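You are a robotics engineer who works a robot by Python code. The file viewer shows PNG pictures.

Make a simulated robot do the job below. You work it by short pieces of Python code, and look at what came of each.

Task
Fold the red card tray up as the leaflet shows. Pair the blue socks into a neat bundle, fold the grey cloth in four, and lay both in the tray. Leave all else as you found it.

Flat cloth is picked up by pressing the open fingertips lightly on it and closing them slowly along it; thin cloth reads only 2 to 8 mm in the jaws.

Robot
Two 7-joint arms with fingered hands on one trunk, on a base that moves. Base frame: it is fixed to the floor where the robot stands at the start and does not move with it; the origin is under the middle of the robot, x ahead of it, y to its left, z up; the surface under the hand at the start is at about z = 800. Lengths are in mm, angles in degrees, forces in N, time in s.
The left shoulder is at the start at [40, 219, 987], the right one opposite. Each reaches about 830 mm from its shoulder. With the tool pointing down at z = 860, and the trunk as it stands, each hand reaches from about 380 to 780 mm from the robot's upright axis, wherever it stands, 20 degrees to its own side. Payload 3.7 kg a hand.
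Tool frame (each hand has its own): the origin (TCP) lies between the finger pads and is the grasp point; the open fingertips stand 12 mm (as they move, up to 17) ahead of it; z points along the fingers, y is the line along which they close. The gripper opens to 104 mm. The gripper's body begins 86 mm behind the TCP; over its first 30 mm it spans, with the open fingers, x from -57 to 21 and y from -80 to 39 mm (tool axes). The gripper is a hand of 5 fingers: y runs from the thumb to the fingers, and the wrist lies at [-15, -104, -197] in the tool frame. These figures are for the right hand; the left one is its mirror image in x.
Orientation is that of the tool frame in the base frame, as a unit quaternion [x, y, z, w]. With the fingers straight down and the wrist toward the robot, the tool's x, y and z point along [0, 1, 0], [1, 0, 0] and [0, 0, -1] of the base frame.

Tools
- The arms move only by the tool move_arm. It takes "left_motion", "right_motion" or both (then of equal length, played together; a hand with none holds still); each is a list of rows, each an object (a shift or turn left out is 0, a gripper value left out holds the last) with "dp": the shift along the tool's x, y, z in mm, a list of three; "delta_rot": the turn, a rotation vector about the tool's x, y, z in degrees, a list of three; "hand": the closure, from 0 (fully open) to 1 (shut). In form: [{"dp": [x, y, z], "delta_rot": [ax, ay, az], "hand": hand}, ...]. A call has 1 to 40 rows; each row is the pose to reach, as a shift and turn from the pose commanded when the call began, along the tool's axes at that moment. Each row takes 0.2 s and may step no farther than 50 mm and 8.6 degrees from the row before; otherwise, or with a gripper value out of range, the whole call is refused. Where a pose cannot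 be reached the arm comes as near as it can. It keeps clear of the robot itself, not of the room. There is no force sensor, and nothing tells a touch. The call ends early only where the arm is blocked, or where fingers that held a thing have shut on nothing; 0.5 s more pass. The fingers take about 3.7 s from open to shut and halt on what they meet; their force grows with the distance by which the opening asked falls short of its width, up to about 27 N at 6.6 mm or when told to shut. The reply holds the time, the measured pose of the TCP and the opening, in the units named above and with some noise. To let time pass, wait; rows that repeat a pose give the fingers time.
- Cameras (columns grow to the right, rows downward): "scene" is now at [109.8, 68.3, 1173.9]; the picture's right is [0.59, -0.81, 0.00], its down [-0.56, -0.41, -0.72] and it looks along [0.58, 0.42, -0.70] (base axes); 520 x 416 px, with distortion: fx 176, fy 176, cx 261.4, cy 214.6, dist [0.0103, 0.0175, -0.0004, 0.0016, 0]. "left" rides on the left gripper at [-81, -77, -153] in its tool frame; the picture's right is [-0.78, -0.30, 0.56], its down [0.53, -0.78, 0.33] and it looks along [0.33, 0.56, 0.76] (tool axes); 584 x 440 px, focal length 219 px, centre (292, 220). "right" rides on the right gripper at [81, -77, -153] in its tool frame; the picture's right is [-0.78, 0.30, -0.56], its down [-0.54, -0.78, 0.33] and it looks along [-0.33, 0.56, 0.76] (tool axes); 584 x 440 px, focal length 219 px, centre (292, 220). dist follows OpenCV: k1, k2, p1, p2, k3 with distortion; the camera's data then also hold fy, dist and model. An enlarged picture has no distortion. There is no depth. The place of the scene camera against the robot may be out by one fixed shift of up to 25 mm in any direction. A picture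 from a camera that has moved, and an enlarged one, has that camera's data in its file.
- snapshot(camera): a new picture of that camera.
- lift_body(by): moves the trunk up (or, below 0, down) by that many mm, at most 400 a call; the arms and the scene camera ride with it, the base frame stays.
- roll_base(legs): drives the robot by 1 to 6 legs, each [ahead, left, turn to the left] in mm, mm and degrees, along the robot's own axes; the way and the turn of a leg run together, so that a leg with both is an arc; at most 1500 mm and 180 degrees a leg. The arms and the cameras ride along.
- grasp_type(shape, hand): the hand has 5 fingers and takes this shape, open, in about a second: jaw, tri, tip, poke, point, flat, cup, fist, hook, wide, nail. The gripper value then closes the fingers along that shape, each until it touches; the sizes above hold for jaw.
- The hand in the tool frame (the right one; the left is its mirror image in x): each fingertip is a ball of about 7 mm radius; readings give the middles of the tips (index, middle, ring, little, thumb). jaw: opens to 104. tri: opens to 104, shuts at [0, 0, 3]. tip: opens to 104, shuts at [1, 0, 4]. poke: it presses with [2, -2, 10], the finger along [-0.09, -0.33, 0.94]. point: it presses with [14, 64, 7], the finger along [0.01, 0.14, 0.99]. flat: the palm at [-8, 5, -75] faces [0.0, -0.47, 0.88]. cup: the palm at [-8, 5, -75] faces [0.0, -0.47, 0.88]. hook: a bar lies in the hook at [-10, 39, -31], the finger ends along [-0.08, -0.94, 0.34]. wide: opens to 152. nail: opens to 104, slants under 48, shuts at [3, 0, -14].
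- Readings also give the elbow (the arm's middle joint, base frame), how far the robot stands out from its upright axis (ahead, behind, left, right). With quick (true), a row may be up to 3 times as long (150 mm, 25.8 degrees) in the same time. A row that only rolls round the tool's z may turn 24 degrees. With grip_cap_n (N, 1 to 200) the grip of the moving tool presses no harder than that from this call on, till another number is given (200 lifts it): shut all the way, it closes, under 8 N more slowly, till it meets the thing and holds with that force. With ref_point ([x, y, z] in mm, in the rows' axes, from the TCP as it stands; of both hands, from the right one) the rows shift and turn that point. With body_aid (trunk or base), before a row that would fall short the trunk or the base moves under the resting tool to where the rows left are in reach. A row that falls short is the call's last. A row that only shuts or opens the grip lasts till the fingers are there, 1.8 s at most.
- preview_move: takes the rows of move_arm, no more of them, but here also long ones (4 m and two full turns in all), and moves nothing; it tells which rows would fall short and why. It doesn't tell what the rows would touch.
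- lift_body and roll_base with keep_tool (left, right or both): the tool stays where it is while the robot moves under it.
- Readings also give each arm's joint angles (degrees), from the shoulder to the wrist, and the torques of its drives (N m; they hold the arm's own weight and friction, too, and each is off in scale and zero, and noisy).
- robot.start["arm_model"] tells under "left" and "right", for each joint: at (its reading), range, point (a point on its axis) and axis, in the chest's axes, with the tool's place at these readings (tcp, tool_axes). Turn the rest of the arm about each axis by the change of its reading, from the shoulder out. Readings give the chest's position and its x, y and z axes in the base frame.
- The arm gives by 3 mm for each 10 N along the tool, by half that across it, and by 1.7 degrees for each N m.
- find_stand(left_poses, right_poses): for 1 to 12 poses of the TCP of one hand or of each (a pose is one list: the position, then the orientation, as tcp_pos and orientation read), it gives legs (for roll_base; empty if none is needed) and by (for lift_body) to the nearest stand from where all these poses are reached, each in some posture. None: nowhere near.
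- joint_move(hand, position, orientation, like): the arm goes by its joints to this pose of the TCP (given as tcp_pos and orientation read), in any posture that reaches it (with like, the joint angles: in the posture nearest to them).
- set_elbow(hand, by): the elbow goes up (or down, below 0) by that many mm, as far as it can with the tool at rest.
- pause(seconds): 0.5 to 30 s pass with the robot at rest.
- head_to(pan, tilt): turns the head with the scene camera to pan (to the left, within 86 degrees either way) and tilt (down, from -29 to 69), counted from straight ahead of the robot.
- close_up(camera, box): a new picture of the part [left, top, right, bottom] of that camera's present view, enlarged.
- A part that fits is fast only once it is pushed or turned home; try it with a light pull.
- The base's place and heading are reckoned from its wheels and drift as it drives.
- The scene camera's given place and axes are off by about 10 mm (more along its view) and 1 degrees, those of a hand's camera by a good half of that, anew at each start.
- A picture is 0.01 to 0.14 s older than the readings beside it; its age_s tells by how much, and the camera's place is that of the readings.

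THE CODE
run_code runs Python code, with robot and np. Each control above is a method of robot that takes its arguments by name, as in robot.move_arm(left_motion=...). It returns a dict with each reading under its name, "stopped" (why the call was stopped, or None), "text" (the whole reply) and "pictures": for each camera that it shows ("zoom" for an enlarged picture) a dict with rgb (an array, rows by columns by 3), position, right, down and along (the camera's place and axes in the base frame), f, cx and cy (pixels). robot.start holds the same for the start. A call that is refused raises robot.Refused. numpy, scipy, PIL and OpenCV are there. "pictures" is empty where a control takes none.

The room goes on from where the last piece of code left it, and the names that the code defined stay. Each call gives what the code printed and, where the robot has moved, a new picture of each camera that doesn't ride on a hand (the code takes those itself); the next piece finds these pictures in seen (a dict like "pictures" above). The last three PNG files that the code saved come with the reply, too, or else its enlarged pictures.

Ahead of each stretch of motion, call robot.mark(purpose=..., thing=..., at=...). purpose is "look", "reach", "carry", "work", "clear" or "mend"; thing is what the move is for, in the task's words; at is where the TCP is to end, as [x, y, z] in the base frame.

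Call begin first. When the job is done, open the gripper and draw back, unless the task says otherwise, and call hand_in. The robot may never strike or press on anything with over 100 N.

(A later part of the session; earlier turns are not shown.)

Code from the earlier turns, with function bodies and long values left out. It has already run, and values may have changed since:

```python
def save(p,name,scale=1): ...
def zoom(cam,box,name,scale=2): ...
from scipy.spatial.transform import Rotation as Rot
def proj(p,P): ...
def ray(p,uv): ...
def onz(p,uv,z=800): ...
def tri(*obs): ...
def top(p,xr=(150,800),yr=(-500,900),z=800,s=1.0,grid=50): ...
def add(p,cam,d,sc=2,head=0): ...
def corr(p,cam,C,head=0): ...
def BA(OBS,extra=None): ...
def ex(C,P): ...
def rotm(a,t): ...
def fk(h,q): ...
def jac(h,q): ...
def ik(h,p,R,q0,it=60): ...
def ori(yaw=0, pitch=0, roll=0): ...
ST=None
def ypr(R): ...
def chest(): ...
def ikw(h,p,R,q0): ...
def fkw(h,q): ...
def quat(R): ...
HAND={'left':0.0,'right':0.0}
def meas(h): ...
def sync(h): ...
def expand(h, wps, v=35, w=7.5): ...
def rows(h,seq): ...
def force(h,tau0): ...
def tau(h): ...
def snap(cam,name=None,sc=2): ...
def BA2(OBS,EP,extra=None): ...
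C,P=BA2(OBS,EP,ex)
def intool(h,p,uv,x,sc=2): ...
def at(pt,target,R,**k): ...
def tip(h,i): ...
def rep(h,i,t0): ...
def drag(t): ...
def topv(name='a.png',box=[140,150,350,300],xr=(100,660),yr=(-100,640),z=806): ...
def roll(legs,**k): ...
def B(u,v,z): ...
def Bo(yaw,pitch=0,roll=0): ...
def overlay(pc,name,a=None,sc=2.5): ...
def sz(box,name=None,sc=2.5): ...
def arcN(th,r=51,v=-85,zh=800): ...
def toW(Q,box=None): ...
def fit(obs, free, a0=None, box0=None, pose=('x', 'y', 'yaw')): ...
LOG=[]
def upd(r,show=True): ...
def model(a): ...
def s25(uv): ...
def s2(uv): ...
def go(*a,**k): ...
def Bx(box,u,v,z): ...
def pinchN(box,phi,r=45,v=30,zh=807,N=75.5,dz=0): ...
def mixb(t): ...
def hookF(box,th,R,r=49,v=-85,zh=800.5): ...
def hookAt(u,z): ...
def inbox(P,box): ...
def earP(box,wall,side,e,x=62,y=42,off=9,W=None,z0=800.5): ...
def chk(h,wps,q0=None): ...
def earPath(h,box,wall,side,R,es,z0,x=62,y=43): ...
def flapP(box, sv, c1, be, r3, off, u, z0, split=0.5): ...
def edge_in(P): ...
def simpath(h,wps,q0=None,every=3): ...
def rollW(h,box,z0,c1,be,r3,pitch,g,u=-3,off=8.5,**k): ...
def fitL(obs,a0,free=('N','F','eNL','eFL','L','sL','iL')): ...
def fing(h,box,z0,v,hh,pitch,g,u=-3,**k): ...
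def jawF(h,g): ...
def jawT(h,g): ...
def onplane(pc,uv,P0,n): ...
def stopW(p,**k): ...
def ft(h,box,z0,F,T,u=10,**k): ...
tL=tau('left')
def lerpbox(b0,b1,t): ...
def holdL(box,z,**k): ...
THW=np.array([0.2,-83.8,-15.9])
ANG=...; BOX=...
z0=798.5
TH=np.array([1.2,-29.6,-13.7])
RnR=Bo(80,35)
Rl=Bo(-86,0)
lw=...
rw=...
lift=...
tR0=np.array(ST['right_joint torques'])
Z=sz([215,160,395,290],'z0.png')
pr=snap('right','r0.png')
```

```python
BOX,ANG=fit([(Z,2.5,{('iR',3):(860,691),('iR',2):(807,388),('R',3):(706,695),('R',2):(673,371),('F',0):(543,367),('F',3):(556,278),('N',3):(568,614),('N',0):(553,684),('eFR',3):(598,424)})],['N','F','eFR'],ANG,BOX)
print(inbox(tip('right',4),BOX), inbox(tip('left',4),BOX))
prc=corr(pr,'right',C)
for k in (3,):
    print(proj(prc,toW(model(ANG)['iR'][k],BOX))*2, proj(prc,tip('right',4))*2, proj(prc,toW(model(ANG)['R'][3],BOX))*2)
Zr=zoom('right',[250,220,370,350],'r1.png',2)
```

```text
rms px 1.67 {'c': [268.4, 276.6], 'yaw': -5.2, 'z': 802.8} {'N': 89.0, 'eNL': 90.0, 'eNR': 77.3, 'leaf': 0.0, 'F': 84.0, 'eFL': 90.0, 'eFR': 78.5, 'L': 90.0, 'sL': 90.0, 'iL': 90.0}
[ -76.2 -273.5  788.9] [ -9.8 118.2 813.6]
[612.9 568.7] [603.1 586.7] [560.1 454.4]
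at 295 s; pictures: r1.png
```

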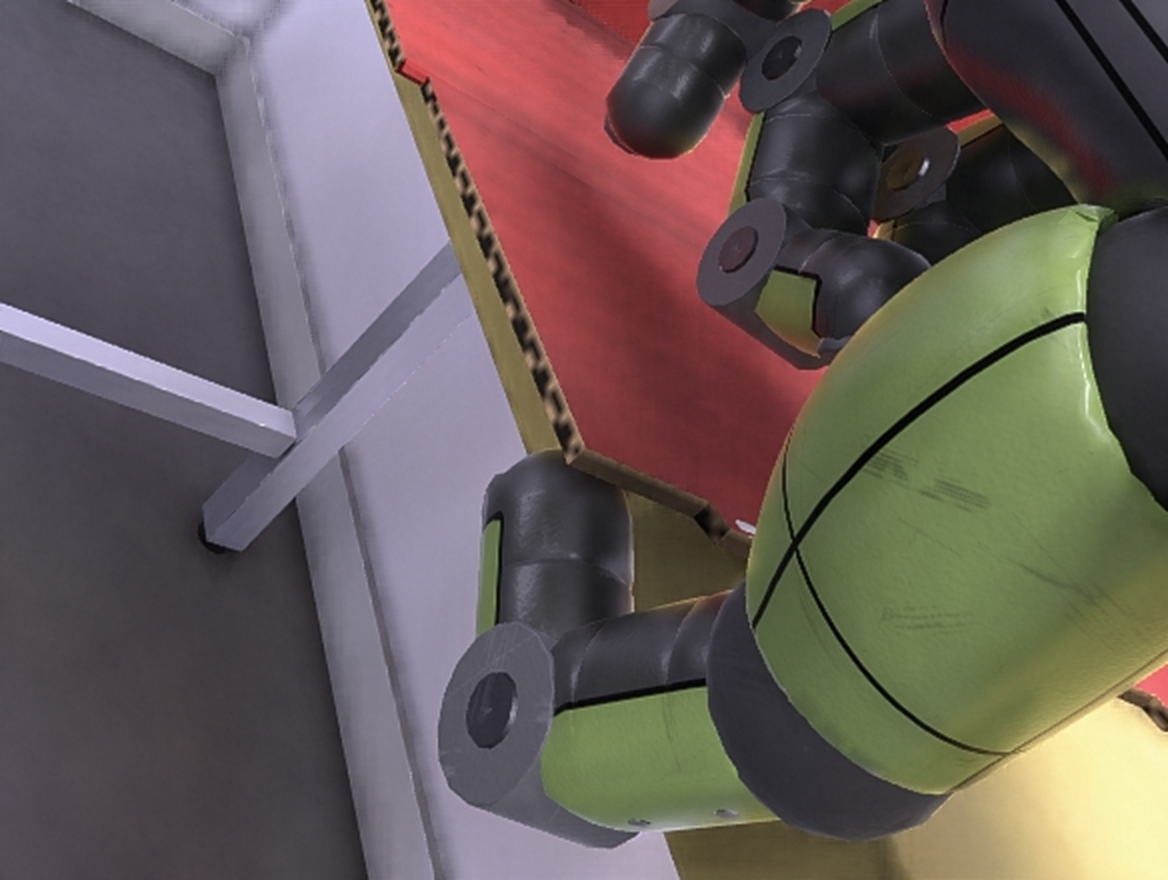

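```python
RnR=Bo(80,35)
robot.mark(purpose='work',thing='red card tray right end flap',at=[214,160,920])
lift=[at(TH,Bx(BOX,-75,-265,787),RnR,n=1)]+[at(TH,flapP(BOX,-1,c1,0,45,9,u,z0),RnR,n=1) for c1,u in ((4,-74),(12,-72),(22,-70),(33,-68),(44,-65),(55,-62),(66,-59),(76,-56),(85,-53),(92,-50))]
r=go(right=lift)
rep('left',4,tL); rep('right',4,tR0)
print(inbox(tip('right',4),BOX)-[0,0,z0])
Z=sz([195,140,375,270],'z0.png')
pr=snap('right','r0.png'); pl=snap('left','l0.png')
```

```text
left [265.9 310.2 799.5] err [-0.2 -3.3 10.4] ypr [-92.3   1.5   0.5] w 151.8 q [ 50.  28. -51.  80.  85. -76. -58.]
right [214.4 160.3 921. ] err [0.2 1.3 1. ] ypr [74.7 35.2 -0.1] w 41.1 q [ 33.  44. -35. 109. 101. -49. -46.]
t 298.0
e [-0.2 -3.3 10.4] F [-0.1 -1.4 17.5] tip [269.7 393.8 812.9] [ -6.7  82.2 -15.8   0.6 -83.3 -15.6] ypr [-92.3   1.5   0.5]
e [0.2 1.3 1. ] F [ -5.9 -10.6   0.5] tip [204.9 130.4 917.4] [  0.8  27.1 -13.    1.3 -27.7 -15.1] ypr [74.7 35.2 -0.1]
[ -49.9 -151.4  118.9]
at 298 s; pictures: scene, z0.png, r0.png, l0.png
```

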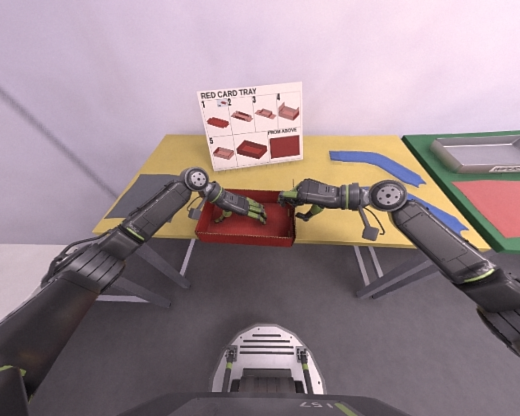

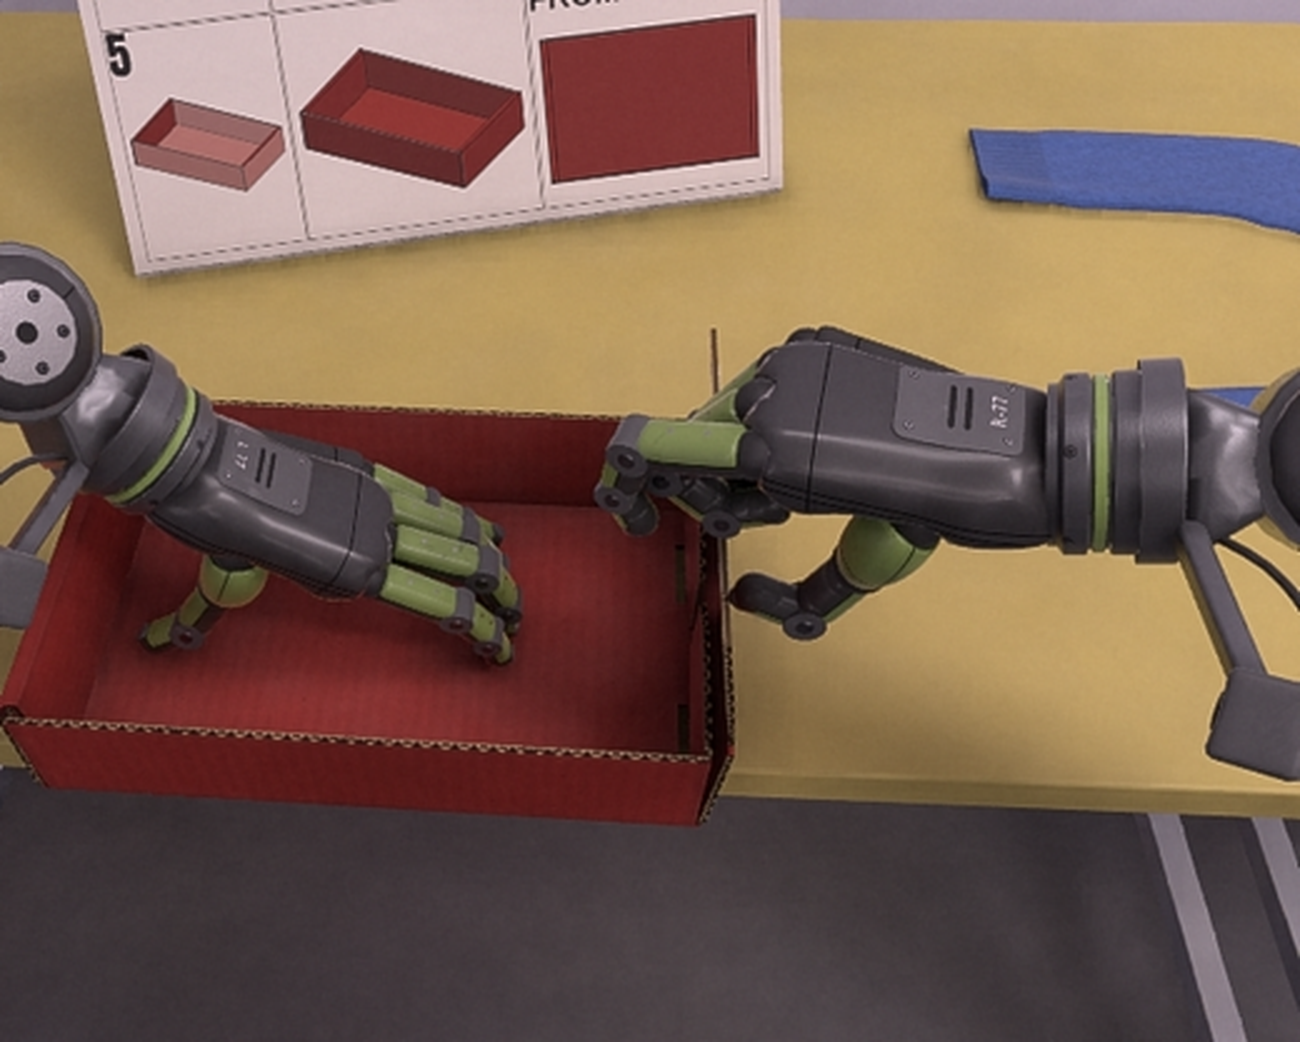

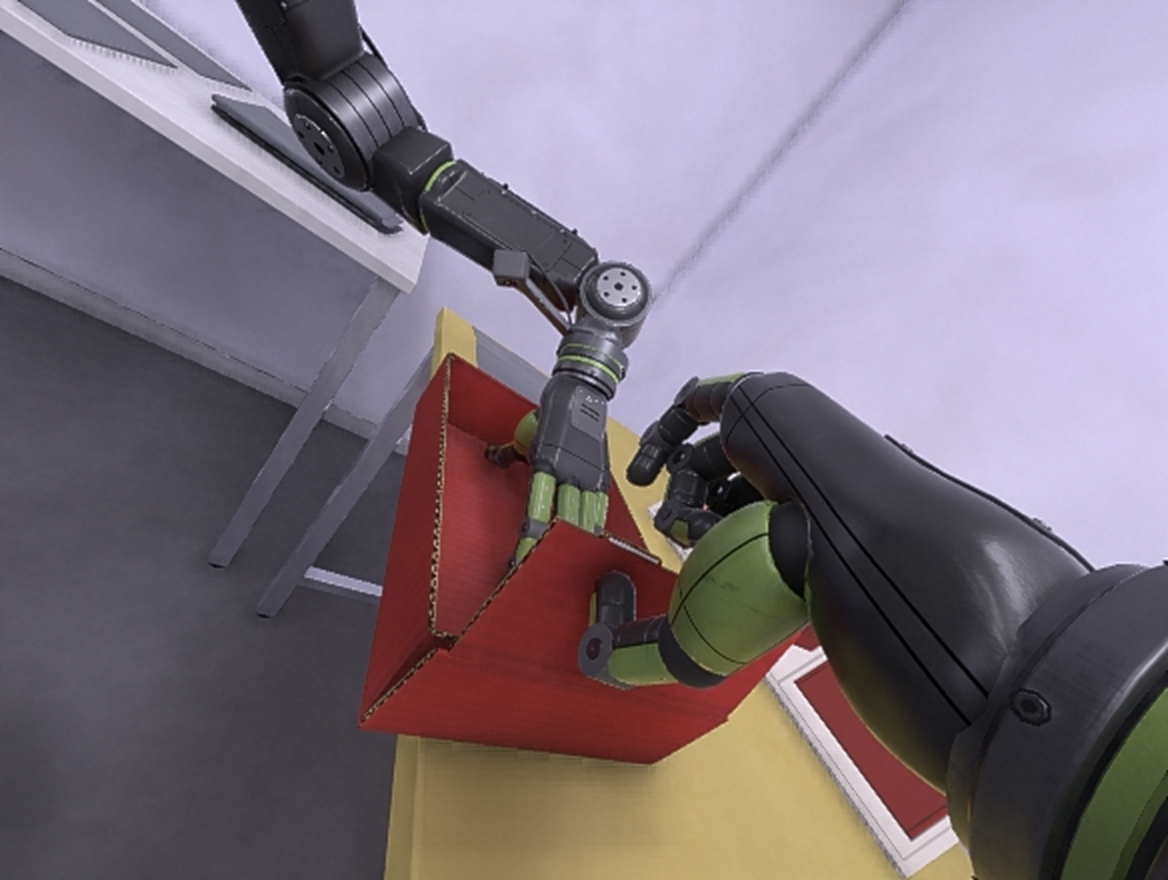

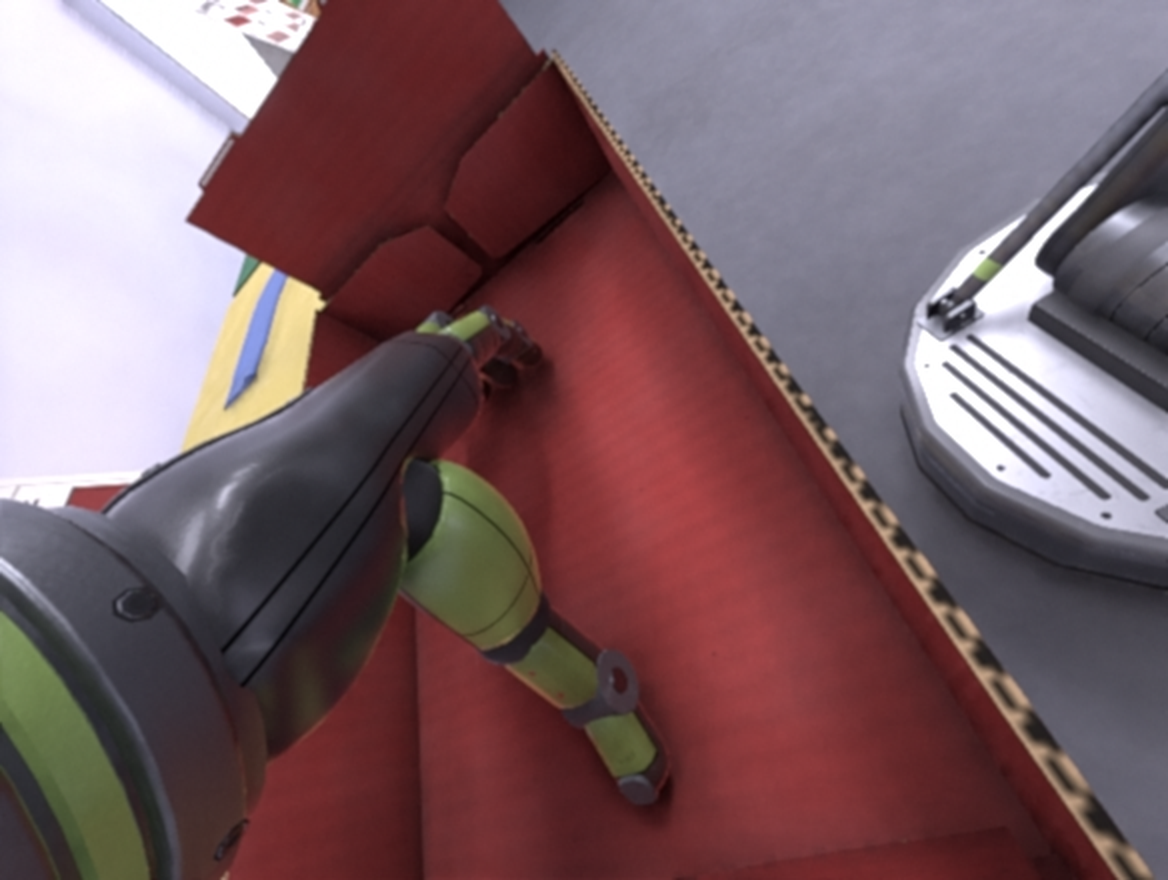

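```python
tR1=np.array(ST['right_joint torques'])
ov=[at(TH,flapP(BOX,-1,93,be,45,9,u,z0),Bo(yw,pt),n=1) for be,u,yw,pt in ((14,-45,81,33),(28,-40,82,30),(42,-35,83,27),(56,-30,84,24),(68,-27,85,21),(78,-25,85,19))]
simpath('right',ov,every=2)
r=go(right=ov)
rep('left',4,tL); rep('right',4,tR1)
print(inbox(tip('right',4),BOX)-[0,0,z0])
Z=sz([195,140,375,270],'z0.png')
pr=snap('right','r0.png'); pl=snap('left','l0.png')
```

```text
0 [220. 173. 919.] [ 37.  41. -38. 107.  98. -51. -43.] elbow [ -34. -196.  947.] err 0.0
2 [231. 195. 908.] [ 43.  36. -44. 103.  92. -55. -39.] elbow [  -3. -175.  954.] err 0.0
4 [239. 210. 888.] [ 47.  32. -49.  98.  88. -58. -37.] elbow [  19. -154.  960.] err 0.0
5 [242. 214. 880.] [ 48.  31. -50.  97.  87. -59. -36.] elbow [  24. -149.  961.] err 0.0
left [266.1 310.1 799.2] err [-0.  -3.4 10.1] ypr [-92.2   1.4   0.4] w 152.1 q [ 50.  28. -51.  80.  85. -76. -57.]
right [242.2 215.2 881.4] err [0.6 1.6 1.7] ypr [79.4 19.1  0.2] w 41.1 q [ 48.  31. -50.  97.  86. -59. -36.]
t 299.6
e [-0.  -3.4 10.1] F [ 0.5 -2.6 16.3] tip [269.7 395.8 814.9] [ -6.7  82.2 -15.8   0.4 -85.4 -17.7] ypr [-92.2   1.4   0.4]
e [0.6 1.6 1.7] F [-1.6 -1.8 -0.4] tip [235.5 184.5 886. ] [  0.8  27.1 -13.    1.  -28.2 -14.6] ypr [79.4 19.1  0.2]
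[-24.4 -94.7  87.5]
at 300 s; pictures: scene, z0.png, r0.png, l0.png
```

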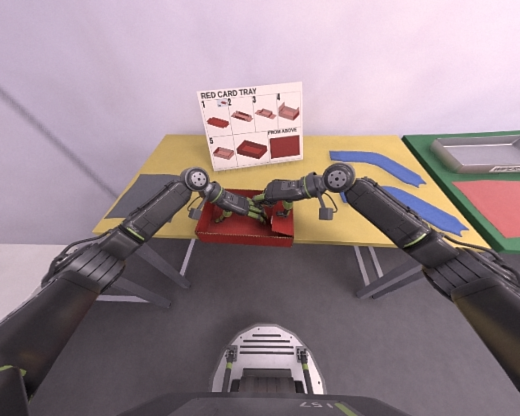

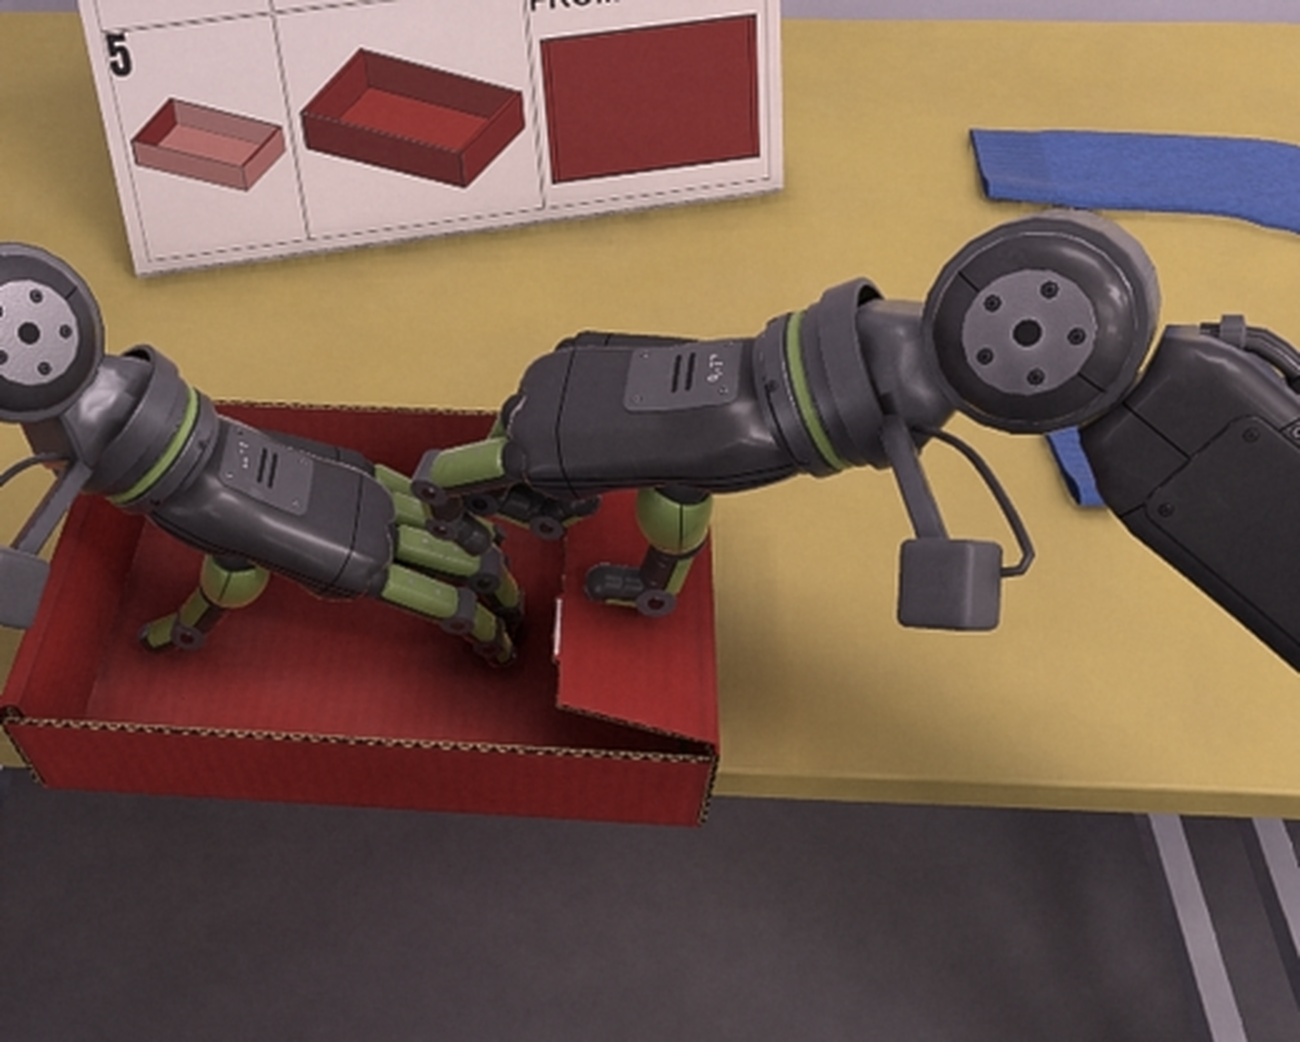

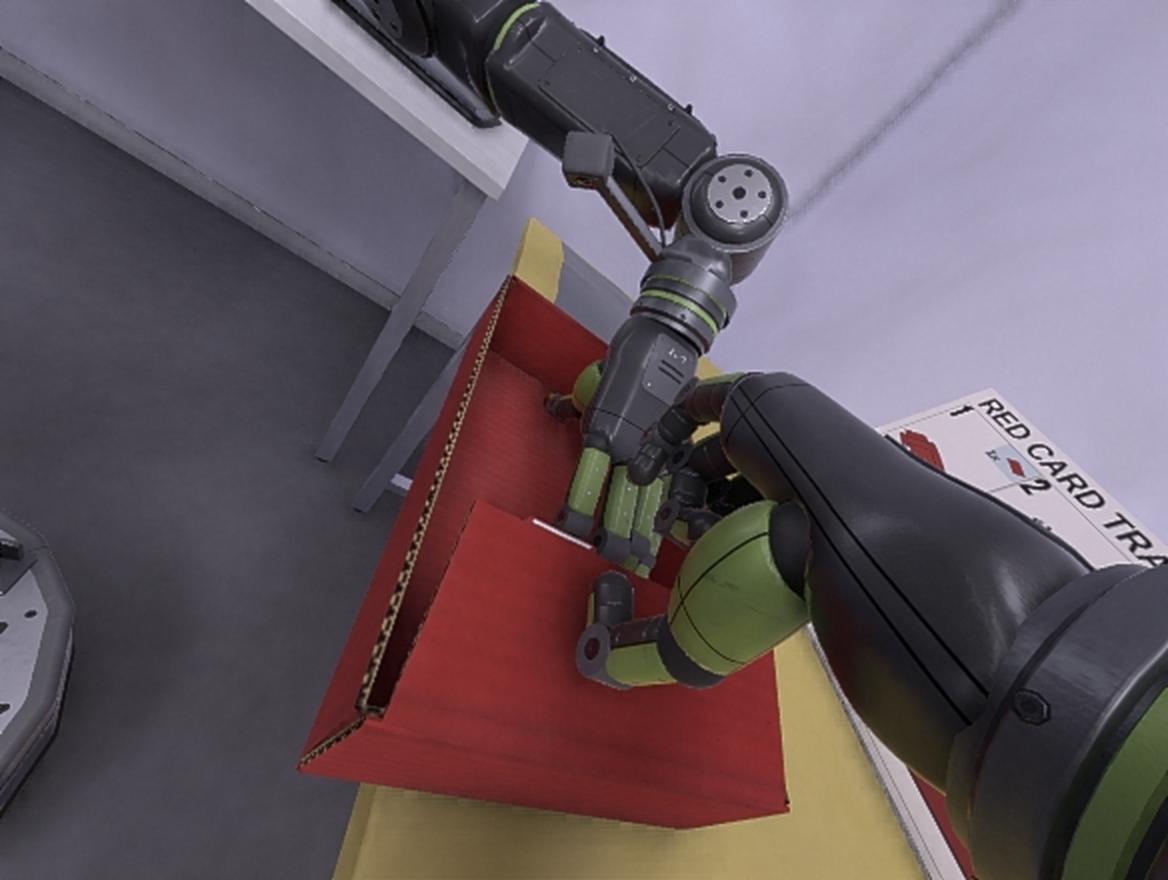

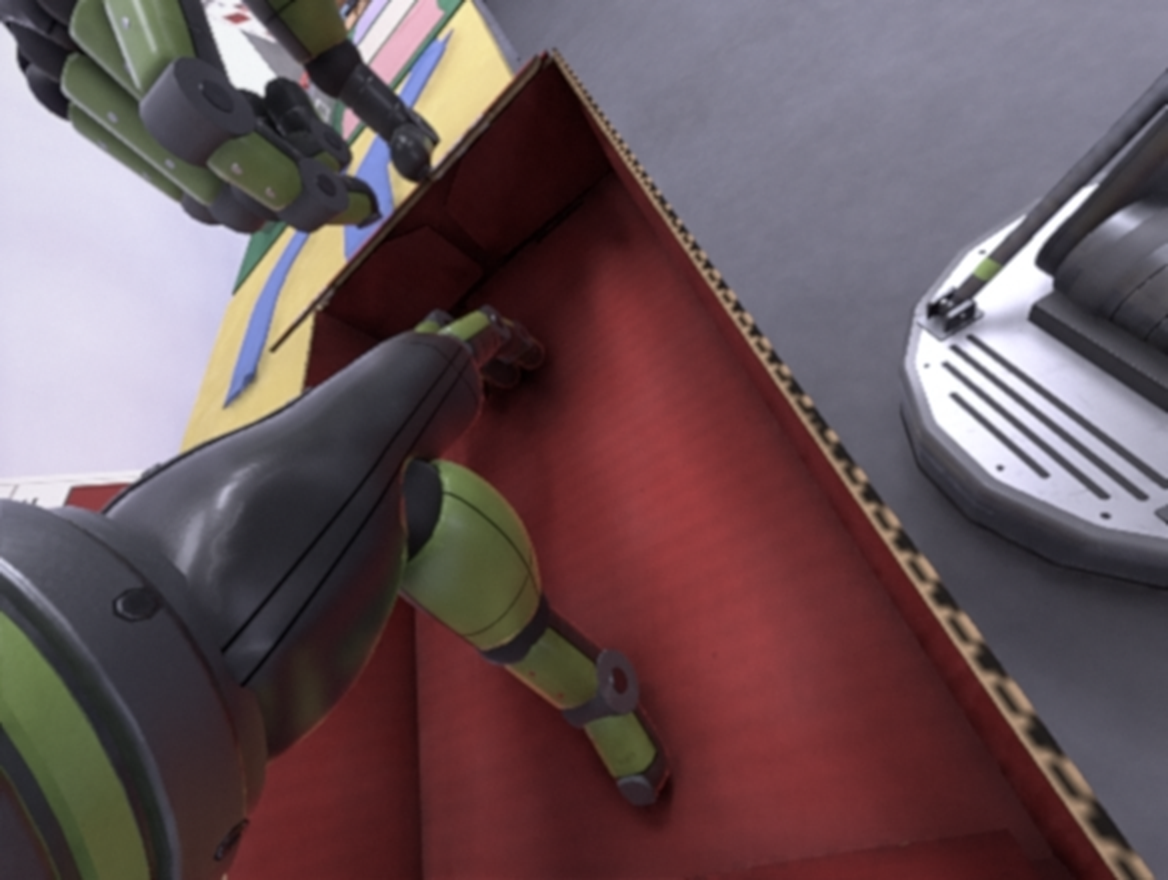

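```python
Rj=Bo(90,36)
st=at(jawF('right',0),Bx(BOX,-3,-222,z0+100),Rj)
print(st['p'], inbox(st['p'],BOX)-[0,0,z0], inbox(st['p']+Rj@jawT('right',0),BOX)-[0,0,z0])
back=[at(TH,Bx(BOX,-22,-115,z0+107),Bo(86,25),n=1),at(TH,Bx(BOX,-20,-148,z0+116),Bo(87,31),n=1),at(TH,Bx(BOX,-18,-190,z0+116),Bo(88,35),n=1,v=45),at(TH,Bx(BOX,-16,-232,z0+108),Bo(89,36),n=1,v=45),at(TH,Bx(BOX,-15,-272,z0+88),Rj,n=1,v=48),dict(p=st['p'],R=Rj,n=1)]
simpath('right',back,every=2)
robot.mark(purpose='reach',thing='red card tray right inner wall',at=st['p'].round().tolist())
r=go(right=back)
upd(robot.grasp_type(shape='jaw',hand='right'),False); HAND['right']=0
tR2=np.array(ST['right_joint torques'])
print(inbox(tip('right',1),BOX)-[0,0,z0],inbox(tip('right',4),BOX)-[0,0,z0])
Z=sz([215,140,395,270],'z0.png')
pr=snap('right','r0.png'); pl=snap('left','l0.png')
```

```text
[229.6   6.9 867.1] [ -14.  -272.1   68.6] [ -14.  -318.8   31.6]
0 [242. 196. 906.] [ 46.  34. -45.  98.  94. -59. -43.] elbow [  12. -163.  959.] err 0.0
2 [241. 163. 918.] [ 42.  38. -39.  97. 104. -60. -52.] elbow [  -9. -182.  955.] err 0.0
4 [236.  79. 913.] [ 35.  45. -30.  91. 119. -69. -68.] elbow [ -45. -212.  956.] err 0.0
6 [231.  23. 880.] [ 32.  47. -27.  83. 123. -76. -78.] elbow [ -61. -223.  957.] err 0.0
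7 [230.   7. 867.] [ 31.  48. -26.  80. 124. -78. -82.] elbow [ -65. -225.  956.] err 0.0
left [265.9 309.7 799.5] err [-0.2 -3.8 10.4] ypr [-92.2   1.6   0.5] w 152.1 q [ 50.  28. -51.  80.  85. -76. -58.]
right [229.7   7.5 868.2] err [0.1 0.6 1.1] ypr [85.1 36.4 -0.4] w 41.4 q [ 30.  47. -25.  80. 124. -78. -82.]
t 301.6
[  -2.7 -225.4   97. ] [ -15.6 -317.    33.9]
at 303 s; pictures: scene, z0.png, r0.png, l0.png
```

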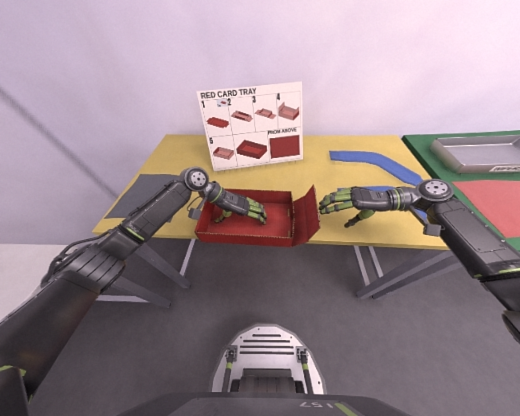

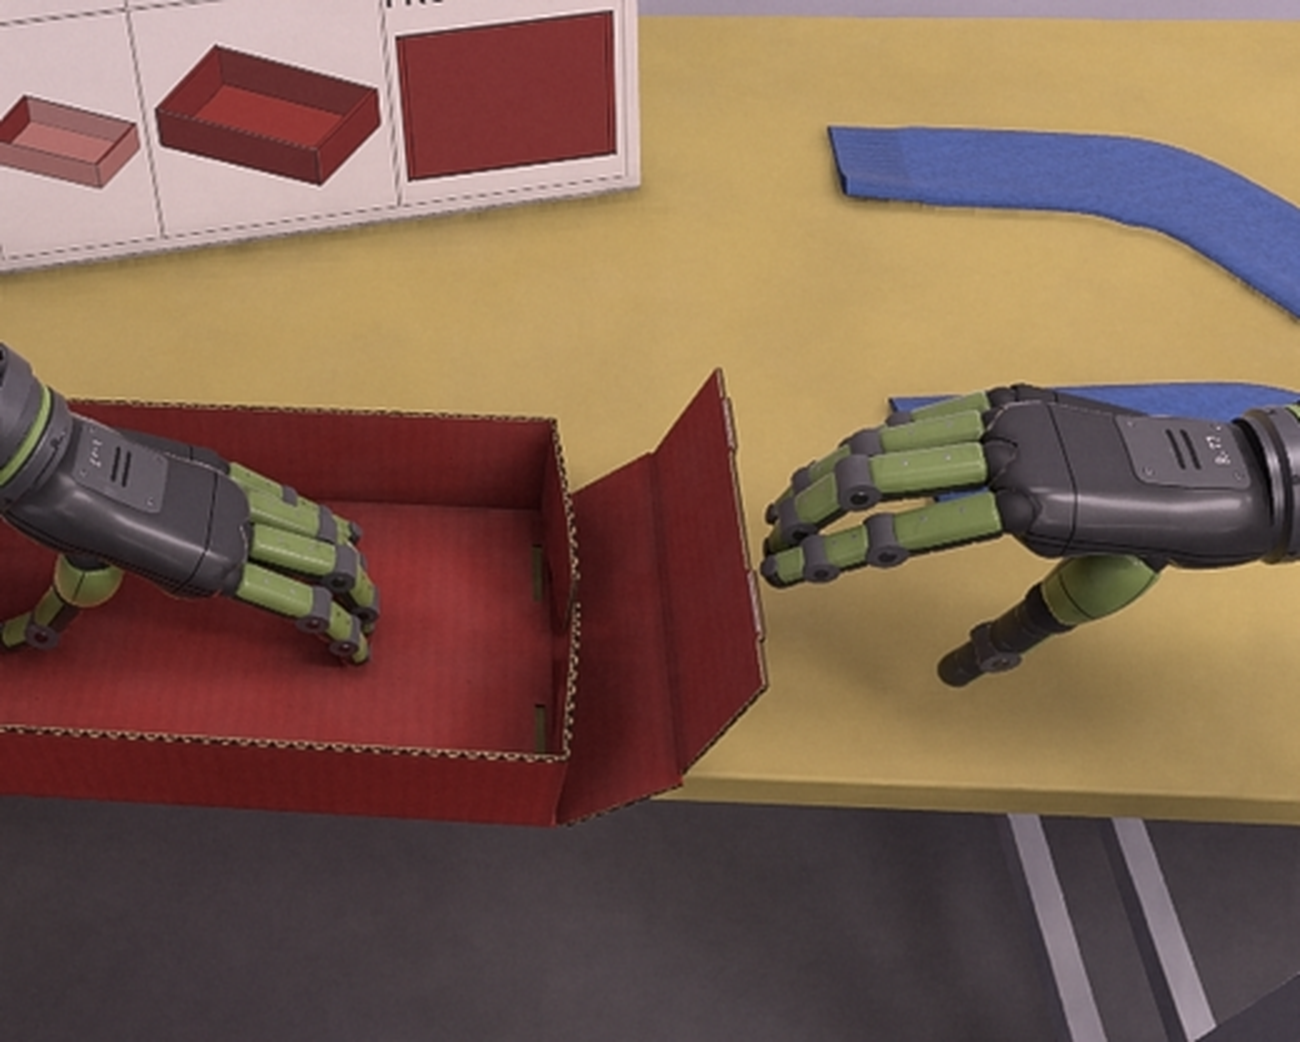

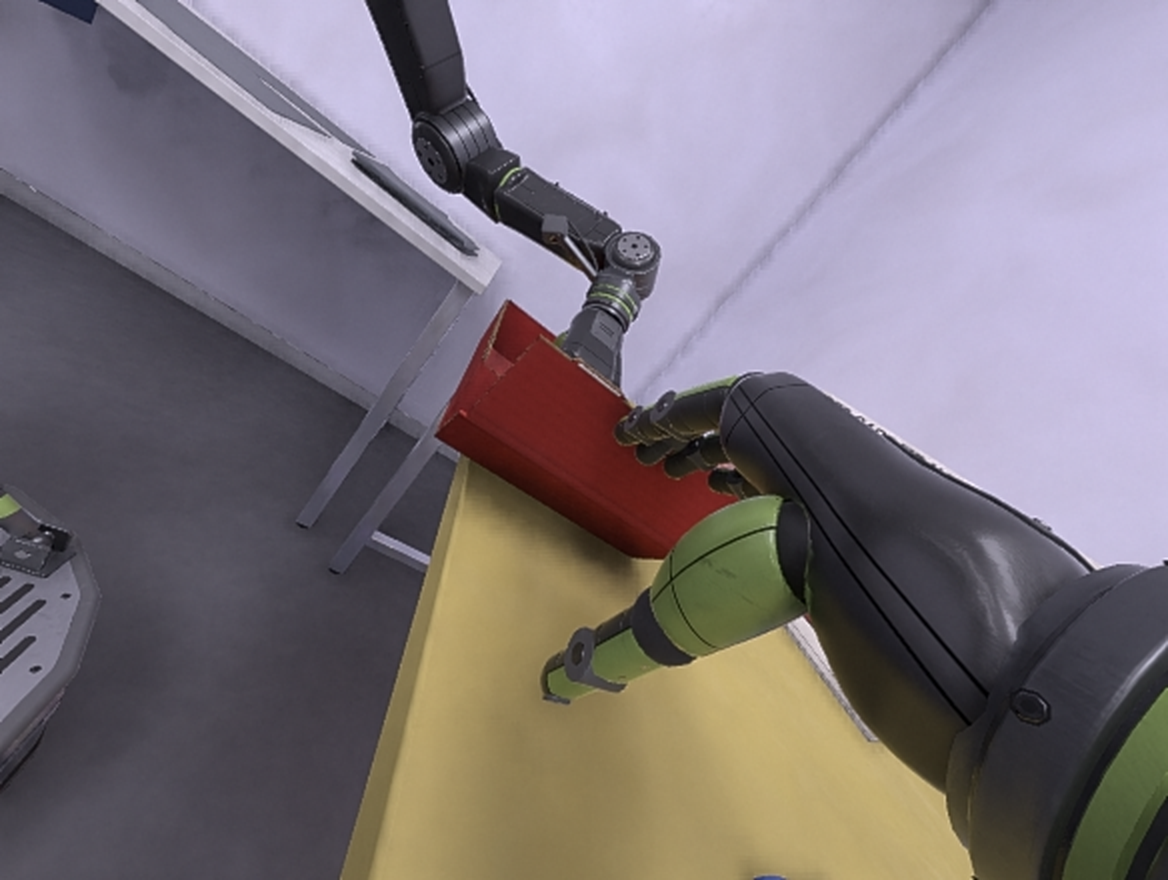

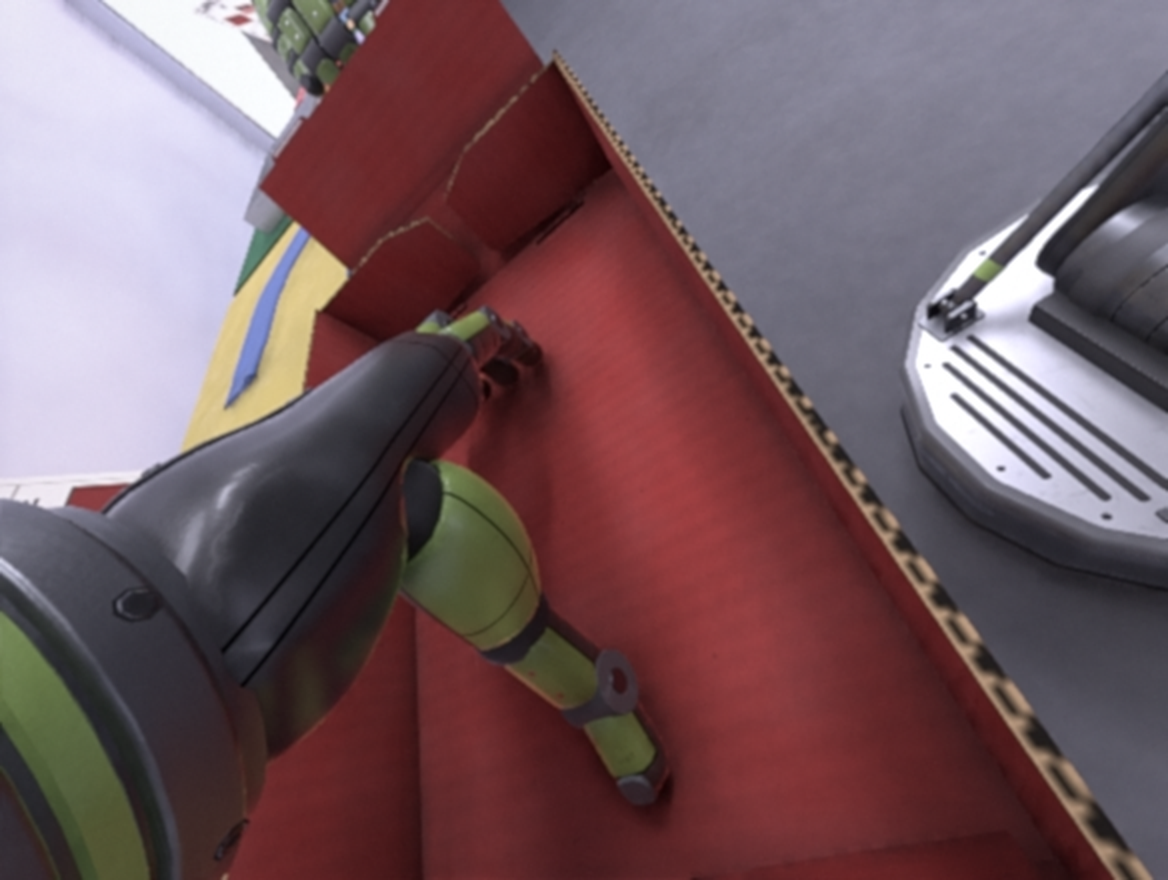

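```python
h='right'
w1=[rollW(h,BOX,z0,48,42,45,36,0.05),rollW(h,BOX,z0,58,44,45,37,0.10),rollW(h,BOX,z0,68,46,45,38,0.15),rollW(h,BOX,z0,77,49,45,39,0.20),rollW(h,BOX,z0,85,53,45,39,0.25),
    rollW(h,BOX,z0,90,59,45,38,0.30),rollW(h,BOX,z0,91,68,45,34,0.35),rollW(h,BOX,z0,91,78,45,29,0.40),rollW(h,BOX,z0,91,88,45,23,0.44),rollW(h,BOX,z0,91,98,45,17,0.48),
    rollW(h,BOX,z0,91,108,45,11,0.51),rollW(h,BOX,z0,91,118,45,5,0.53),rollW(h,BOX,z0,91,128,45,0,0.56)]
simpath(h,w1,every=2)
```

```text
(48, 42) F [-202.   99.] T [-295.   33.] thumb gap 77.8
(58, 44) F [-182.  107.] T [-270.   43.] thumb gap 71.8
(68, 46) F [-162.  110.] T [-244.   48.] thumb gap 61.9
(77, 49) F [-142.  110.] T [-219.   50.] thumb gap 49.0
(85, 53) F [-124.  106.] T [-197.   49.] thumb gap 35.5
(90, 59) F [-111.  100.] T [-181.   47.] thumb gap 24.0
(91, 68) F [-104.   93.] T [-174.   48.] thumb gap 17.7
(91, 78) F [-100.   86.] T [-169.   49.] thumb gap 12.9
(91, 88) F [-98.  78.] T [-166.   50.] thumb gap 9.8
(91, 98) F [-96.  69.] T [-163.   50.] thumb gap 7.1
(91, 108) F [-96.  61.] T [-162.   50.] thumb gap 5.8
(91, 118) F [-98.  53.] T [-162.   48.] thumb gap 6.0
(91, 128) F [-101.   45.] T [-162.   46.] thumb gap 5.9
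0 [232.  29. 867.] [ 31.  46. -27.  82. 122. -75. -79.] elbow [ -61. -218.  949.] err 0.0
2 [236.  74. 880.] [ 32.  42. -28.  86. 120. -71. -75.] elbow [ -50. -203.  940.] err 0.0
4 [240. 116. 879.] [ 33.  38. -31.  87. 117. -67. -73.] elbow [ -39. -185.  930.] err 0.0
6 [242. 138. 872.] [ 36.  37. -35.  89. 111. -64. -67.] elbow [ -26. -179.  935.] err 0.0
8 [242. 146. 866.] [ 43.  37. -43.  92. 101. -65. -56.] elbow [  -5. -178.  954.] err 0.0
10 [243. 149. 857.] [ 50.  36. -50.  93.  91. -68. -46.] elbow [  19. -170.  973.] err 0.0
12 [242. 147. 847.] [ 55.  33. -56.  92.  83. -74. -38.] elbow [  39. -156.  987.] err 0.0
at 303 s; pictures: none, as the robot has not moved
```

```python
for i,px in ((0,(778,571)),(4,(955,670))):
    T=tip('right',i); P=onz(Z,(np.array(px)+0.5)/2.5-0.5,T[2]+5); print(T,P,inbox(T,BOX)-inbox(P,BOX))
BOX2,A2=fit([(Z,2.5,{('iR',3):(768,686),('iR',2):(720,368),('R',3):(682,785),('R',2):(650,453),('F',0):(541,509),('F',3):(555,420),('N',3):(566,758),('N',0):(553,825)})],['N','F','R','sR','iR'],dict(ANG,R=40,sR=20,iR=20),BOX)
```

```text
[227.9  55.7 899.2] [224.8  52.1 904.2] [ 2.8  3.9 -5. ]
[224.  -37.7 832.4] [219.1 -41.2 837.4] [ 4.5  4.  -5. ]
rms px 0.86 {'c': [270.0, 276.8], 'yaw': -5.0, 'z': 802.8} {'N': 87.5, 'eNL': 90.0, 'eNR': 77.3, 'leaf': 0.0, 'F': 88.0, 'eFL': 90.0, 'eFR': 78.5, 'L': 90.0, 'sL': 90.0, 'iL': 90.0, 'R': 43.3, 'sR': 8.9, 'iR': 22.8}
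at 303 s; pictures: none, as the robot has not moved
```

```python
BOX=BOX2
Br=dict(BOX,c=BOX['c']+[3.5,3.7])
w1=[rollW(h,Br,z0,48,42,45,36,0.05),rollW(h,Br,z0,58,44,45,37,0.10),rollW(h,Br,z0,68,46,45,38,0.15),rollW(h,Br,z0,77,49,45,39,0.20),rollW(h,Br,z0,84,53,45,39,0.25),
    rollW(h,Br,z0,89,59,45,38,0.30),rollW(h,Br,z0,90,68,45,34,0.35),rollW(h,Br,z0,90,78,45,29,0.40),rollW(h,Br,z0,90,88,45,23,0.45),rollW(h,Br,z0,90,98,45,17,0.50),
    rollW(h,Br,z0,90,108,45,11,0.55),rollW(h,Br,z0,90,118,45,5,0.58),rollW(h,Br,z0,90,127,44,0,0.61)]
robot.mark(purpose='work',thing='red card tray right inner wall',at=w1[-1]['p'].round().tolist())
r=go(right=w1)
rep('left',4,tL); rep('right',4,tR2)
def fr():
    for i in (0,1,2,4): print(i,(inbox(tip('right',i),Br)-[0,0,z0]).round(1),end=' ')
    print()
fr()
Z=sz([205,150,365,270],'z0.png')
pr=snap('right','r0.png'); pl=snap('left','l0.png')
```

```text
(48, 42) F [-202.   99.] T [-295.   33.] thumb gap 77.8
(58, 44) F [-182.  107.] T [-270.   43.] thumb gap 71.8
(68, 46) F [-162.  110.] T [-244.   48.] thumb gap 61.9
(77, 49) F [-142.  110.] T [-219.   50.] thumb gap 49.0
(84, 53) F [-126.  107.] T [-199.   49.] thumb gap 36.4
(89, 59) F [-113.  101.] T [-183.   48.] thumb gap 25.0
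(90, 68) F [-106.   94.] T [-176.   49.] thumb gap 18.5
(90, 78) F [-102.   87.] T [-171.   50.] thumb gap 13.5
(90, 88) F [-99.  79.] T [-166.   52.] thumb gap 9.4
(90, 98) F [-97.  70.] T [-162.   52.] thumb gap 5.5
(90, 108) F [-97.  62.] T [-159.   51.] thumb gap 2.0
(90, 118) F [-99.  53.] T [-158.   50.] thumb gap 1.0
(90, 127) F [-102.   47.] T [-158.   48.] thumb gap 1.3
left [266.4 310.5 799.7] err [ 0.3 -3.  10.6] ypr [-92.1   1.6   0.5] w 152.1 q [ 50.  29. -51.  80.  85. -76. -58.]
right [249.2 149.7 850.9] err [ 1.  -2.7  1.5] ypr [84.6 -0.1 -0.1] w 34.8 q [ 56.  32. -55.  91.  83. -74. -39.]
t 305.7
e [ 0.3 -3.  10.6] F [ 0.5  0.6 17.7] tip [269.7 394.9 815.3] [ -6.7  82.2 -15.8   0.4 -84.  -17.9] ypr [-92.1   1.6   0.5]
e [ 1.  -2.7  1.5] F [ -5.1 -12.7   4.4] tip [247.4 130.  848.9] [  5.9  20.1   3.1  -0.1 -19.8   2. ] ypr [84.6 -0.1 -0.1]
0 [ -18.5 -112.3   49.2] 1 [  -1.  -110.1   50.3] 2 [  14.3 -105.4   52.3] 4 [ -12.8 -152.2   50.4]
at 306 s; pictures: scene, z0.png, r0.png, l0.png
```

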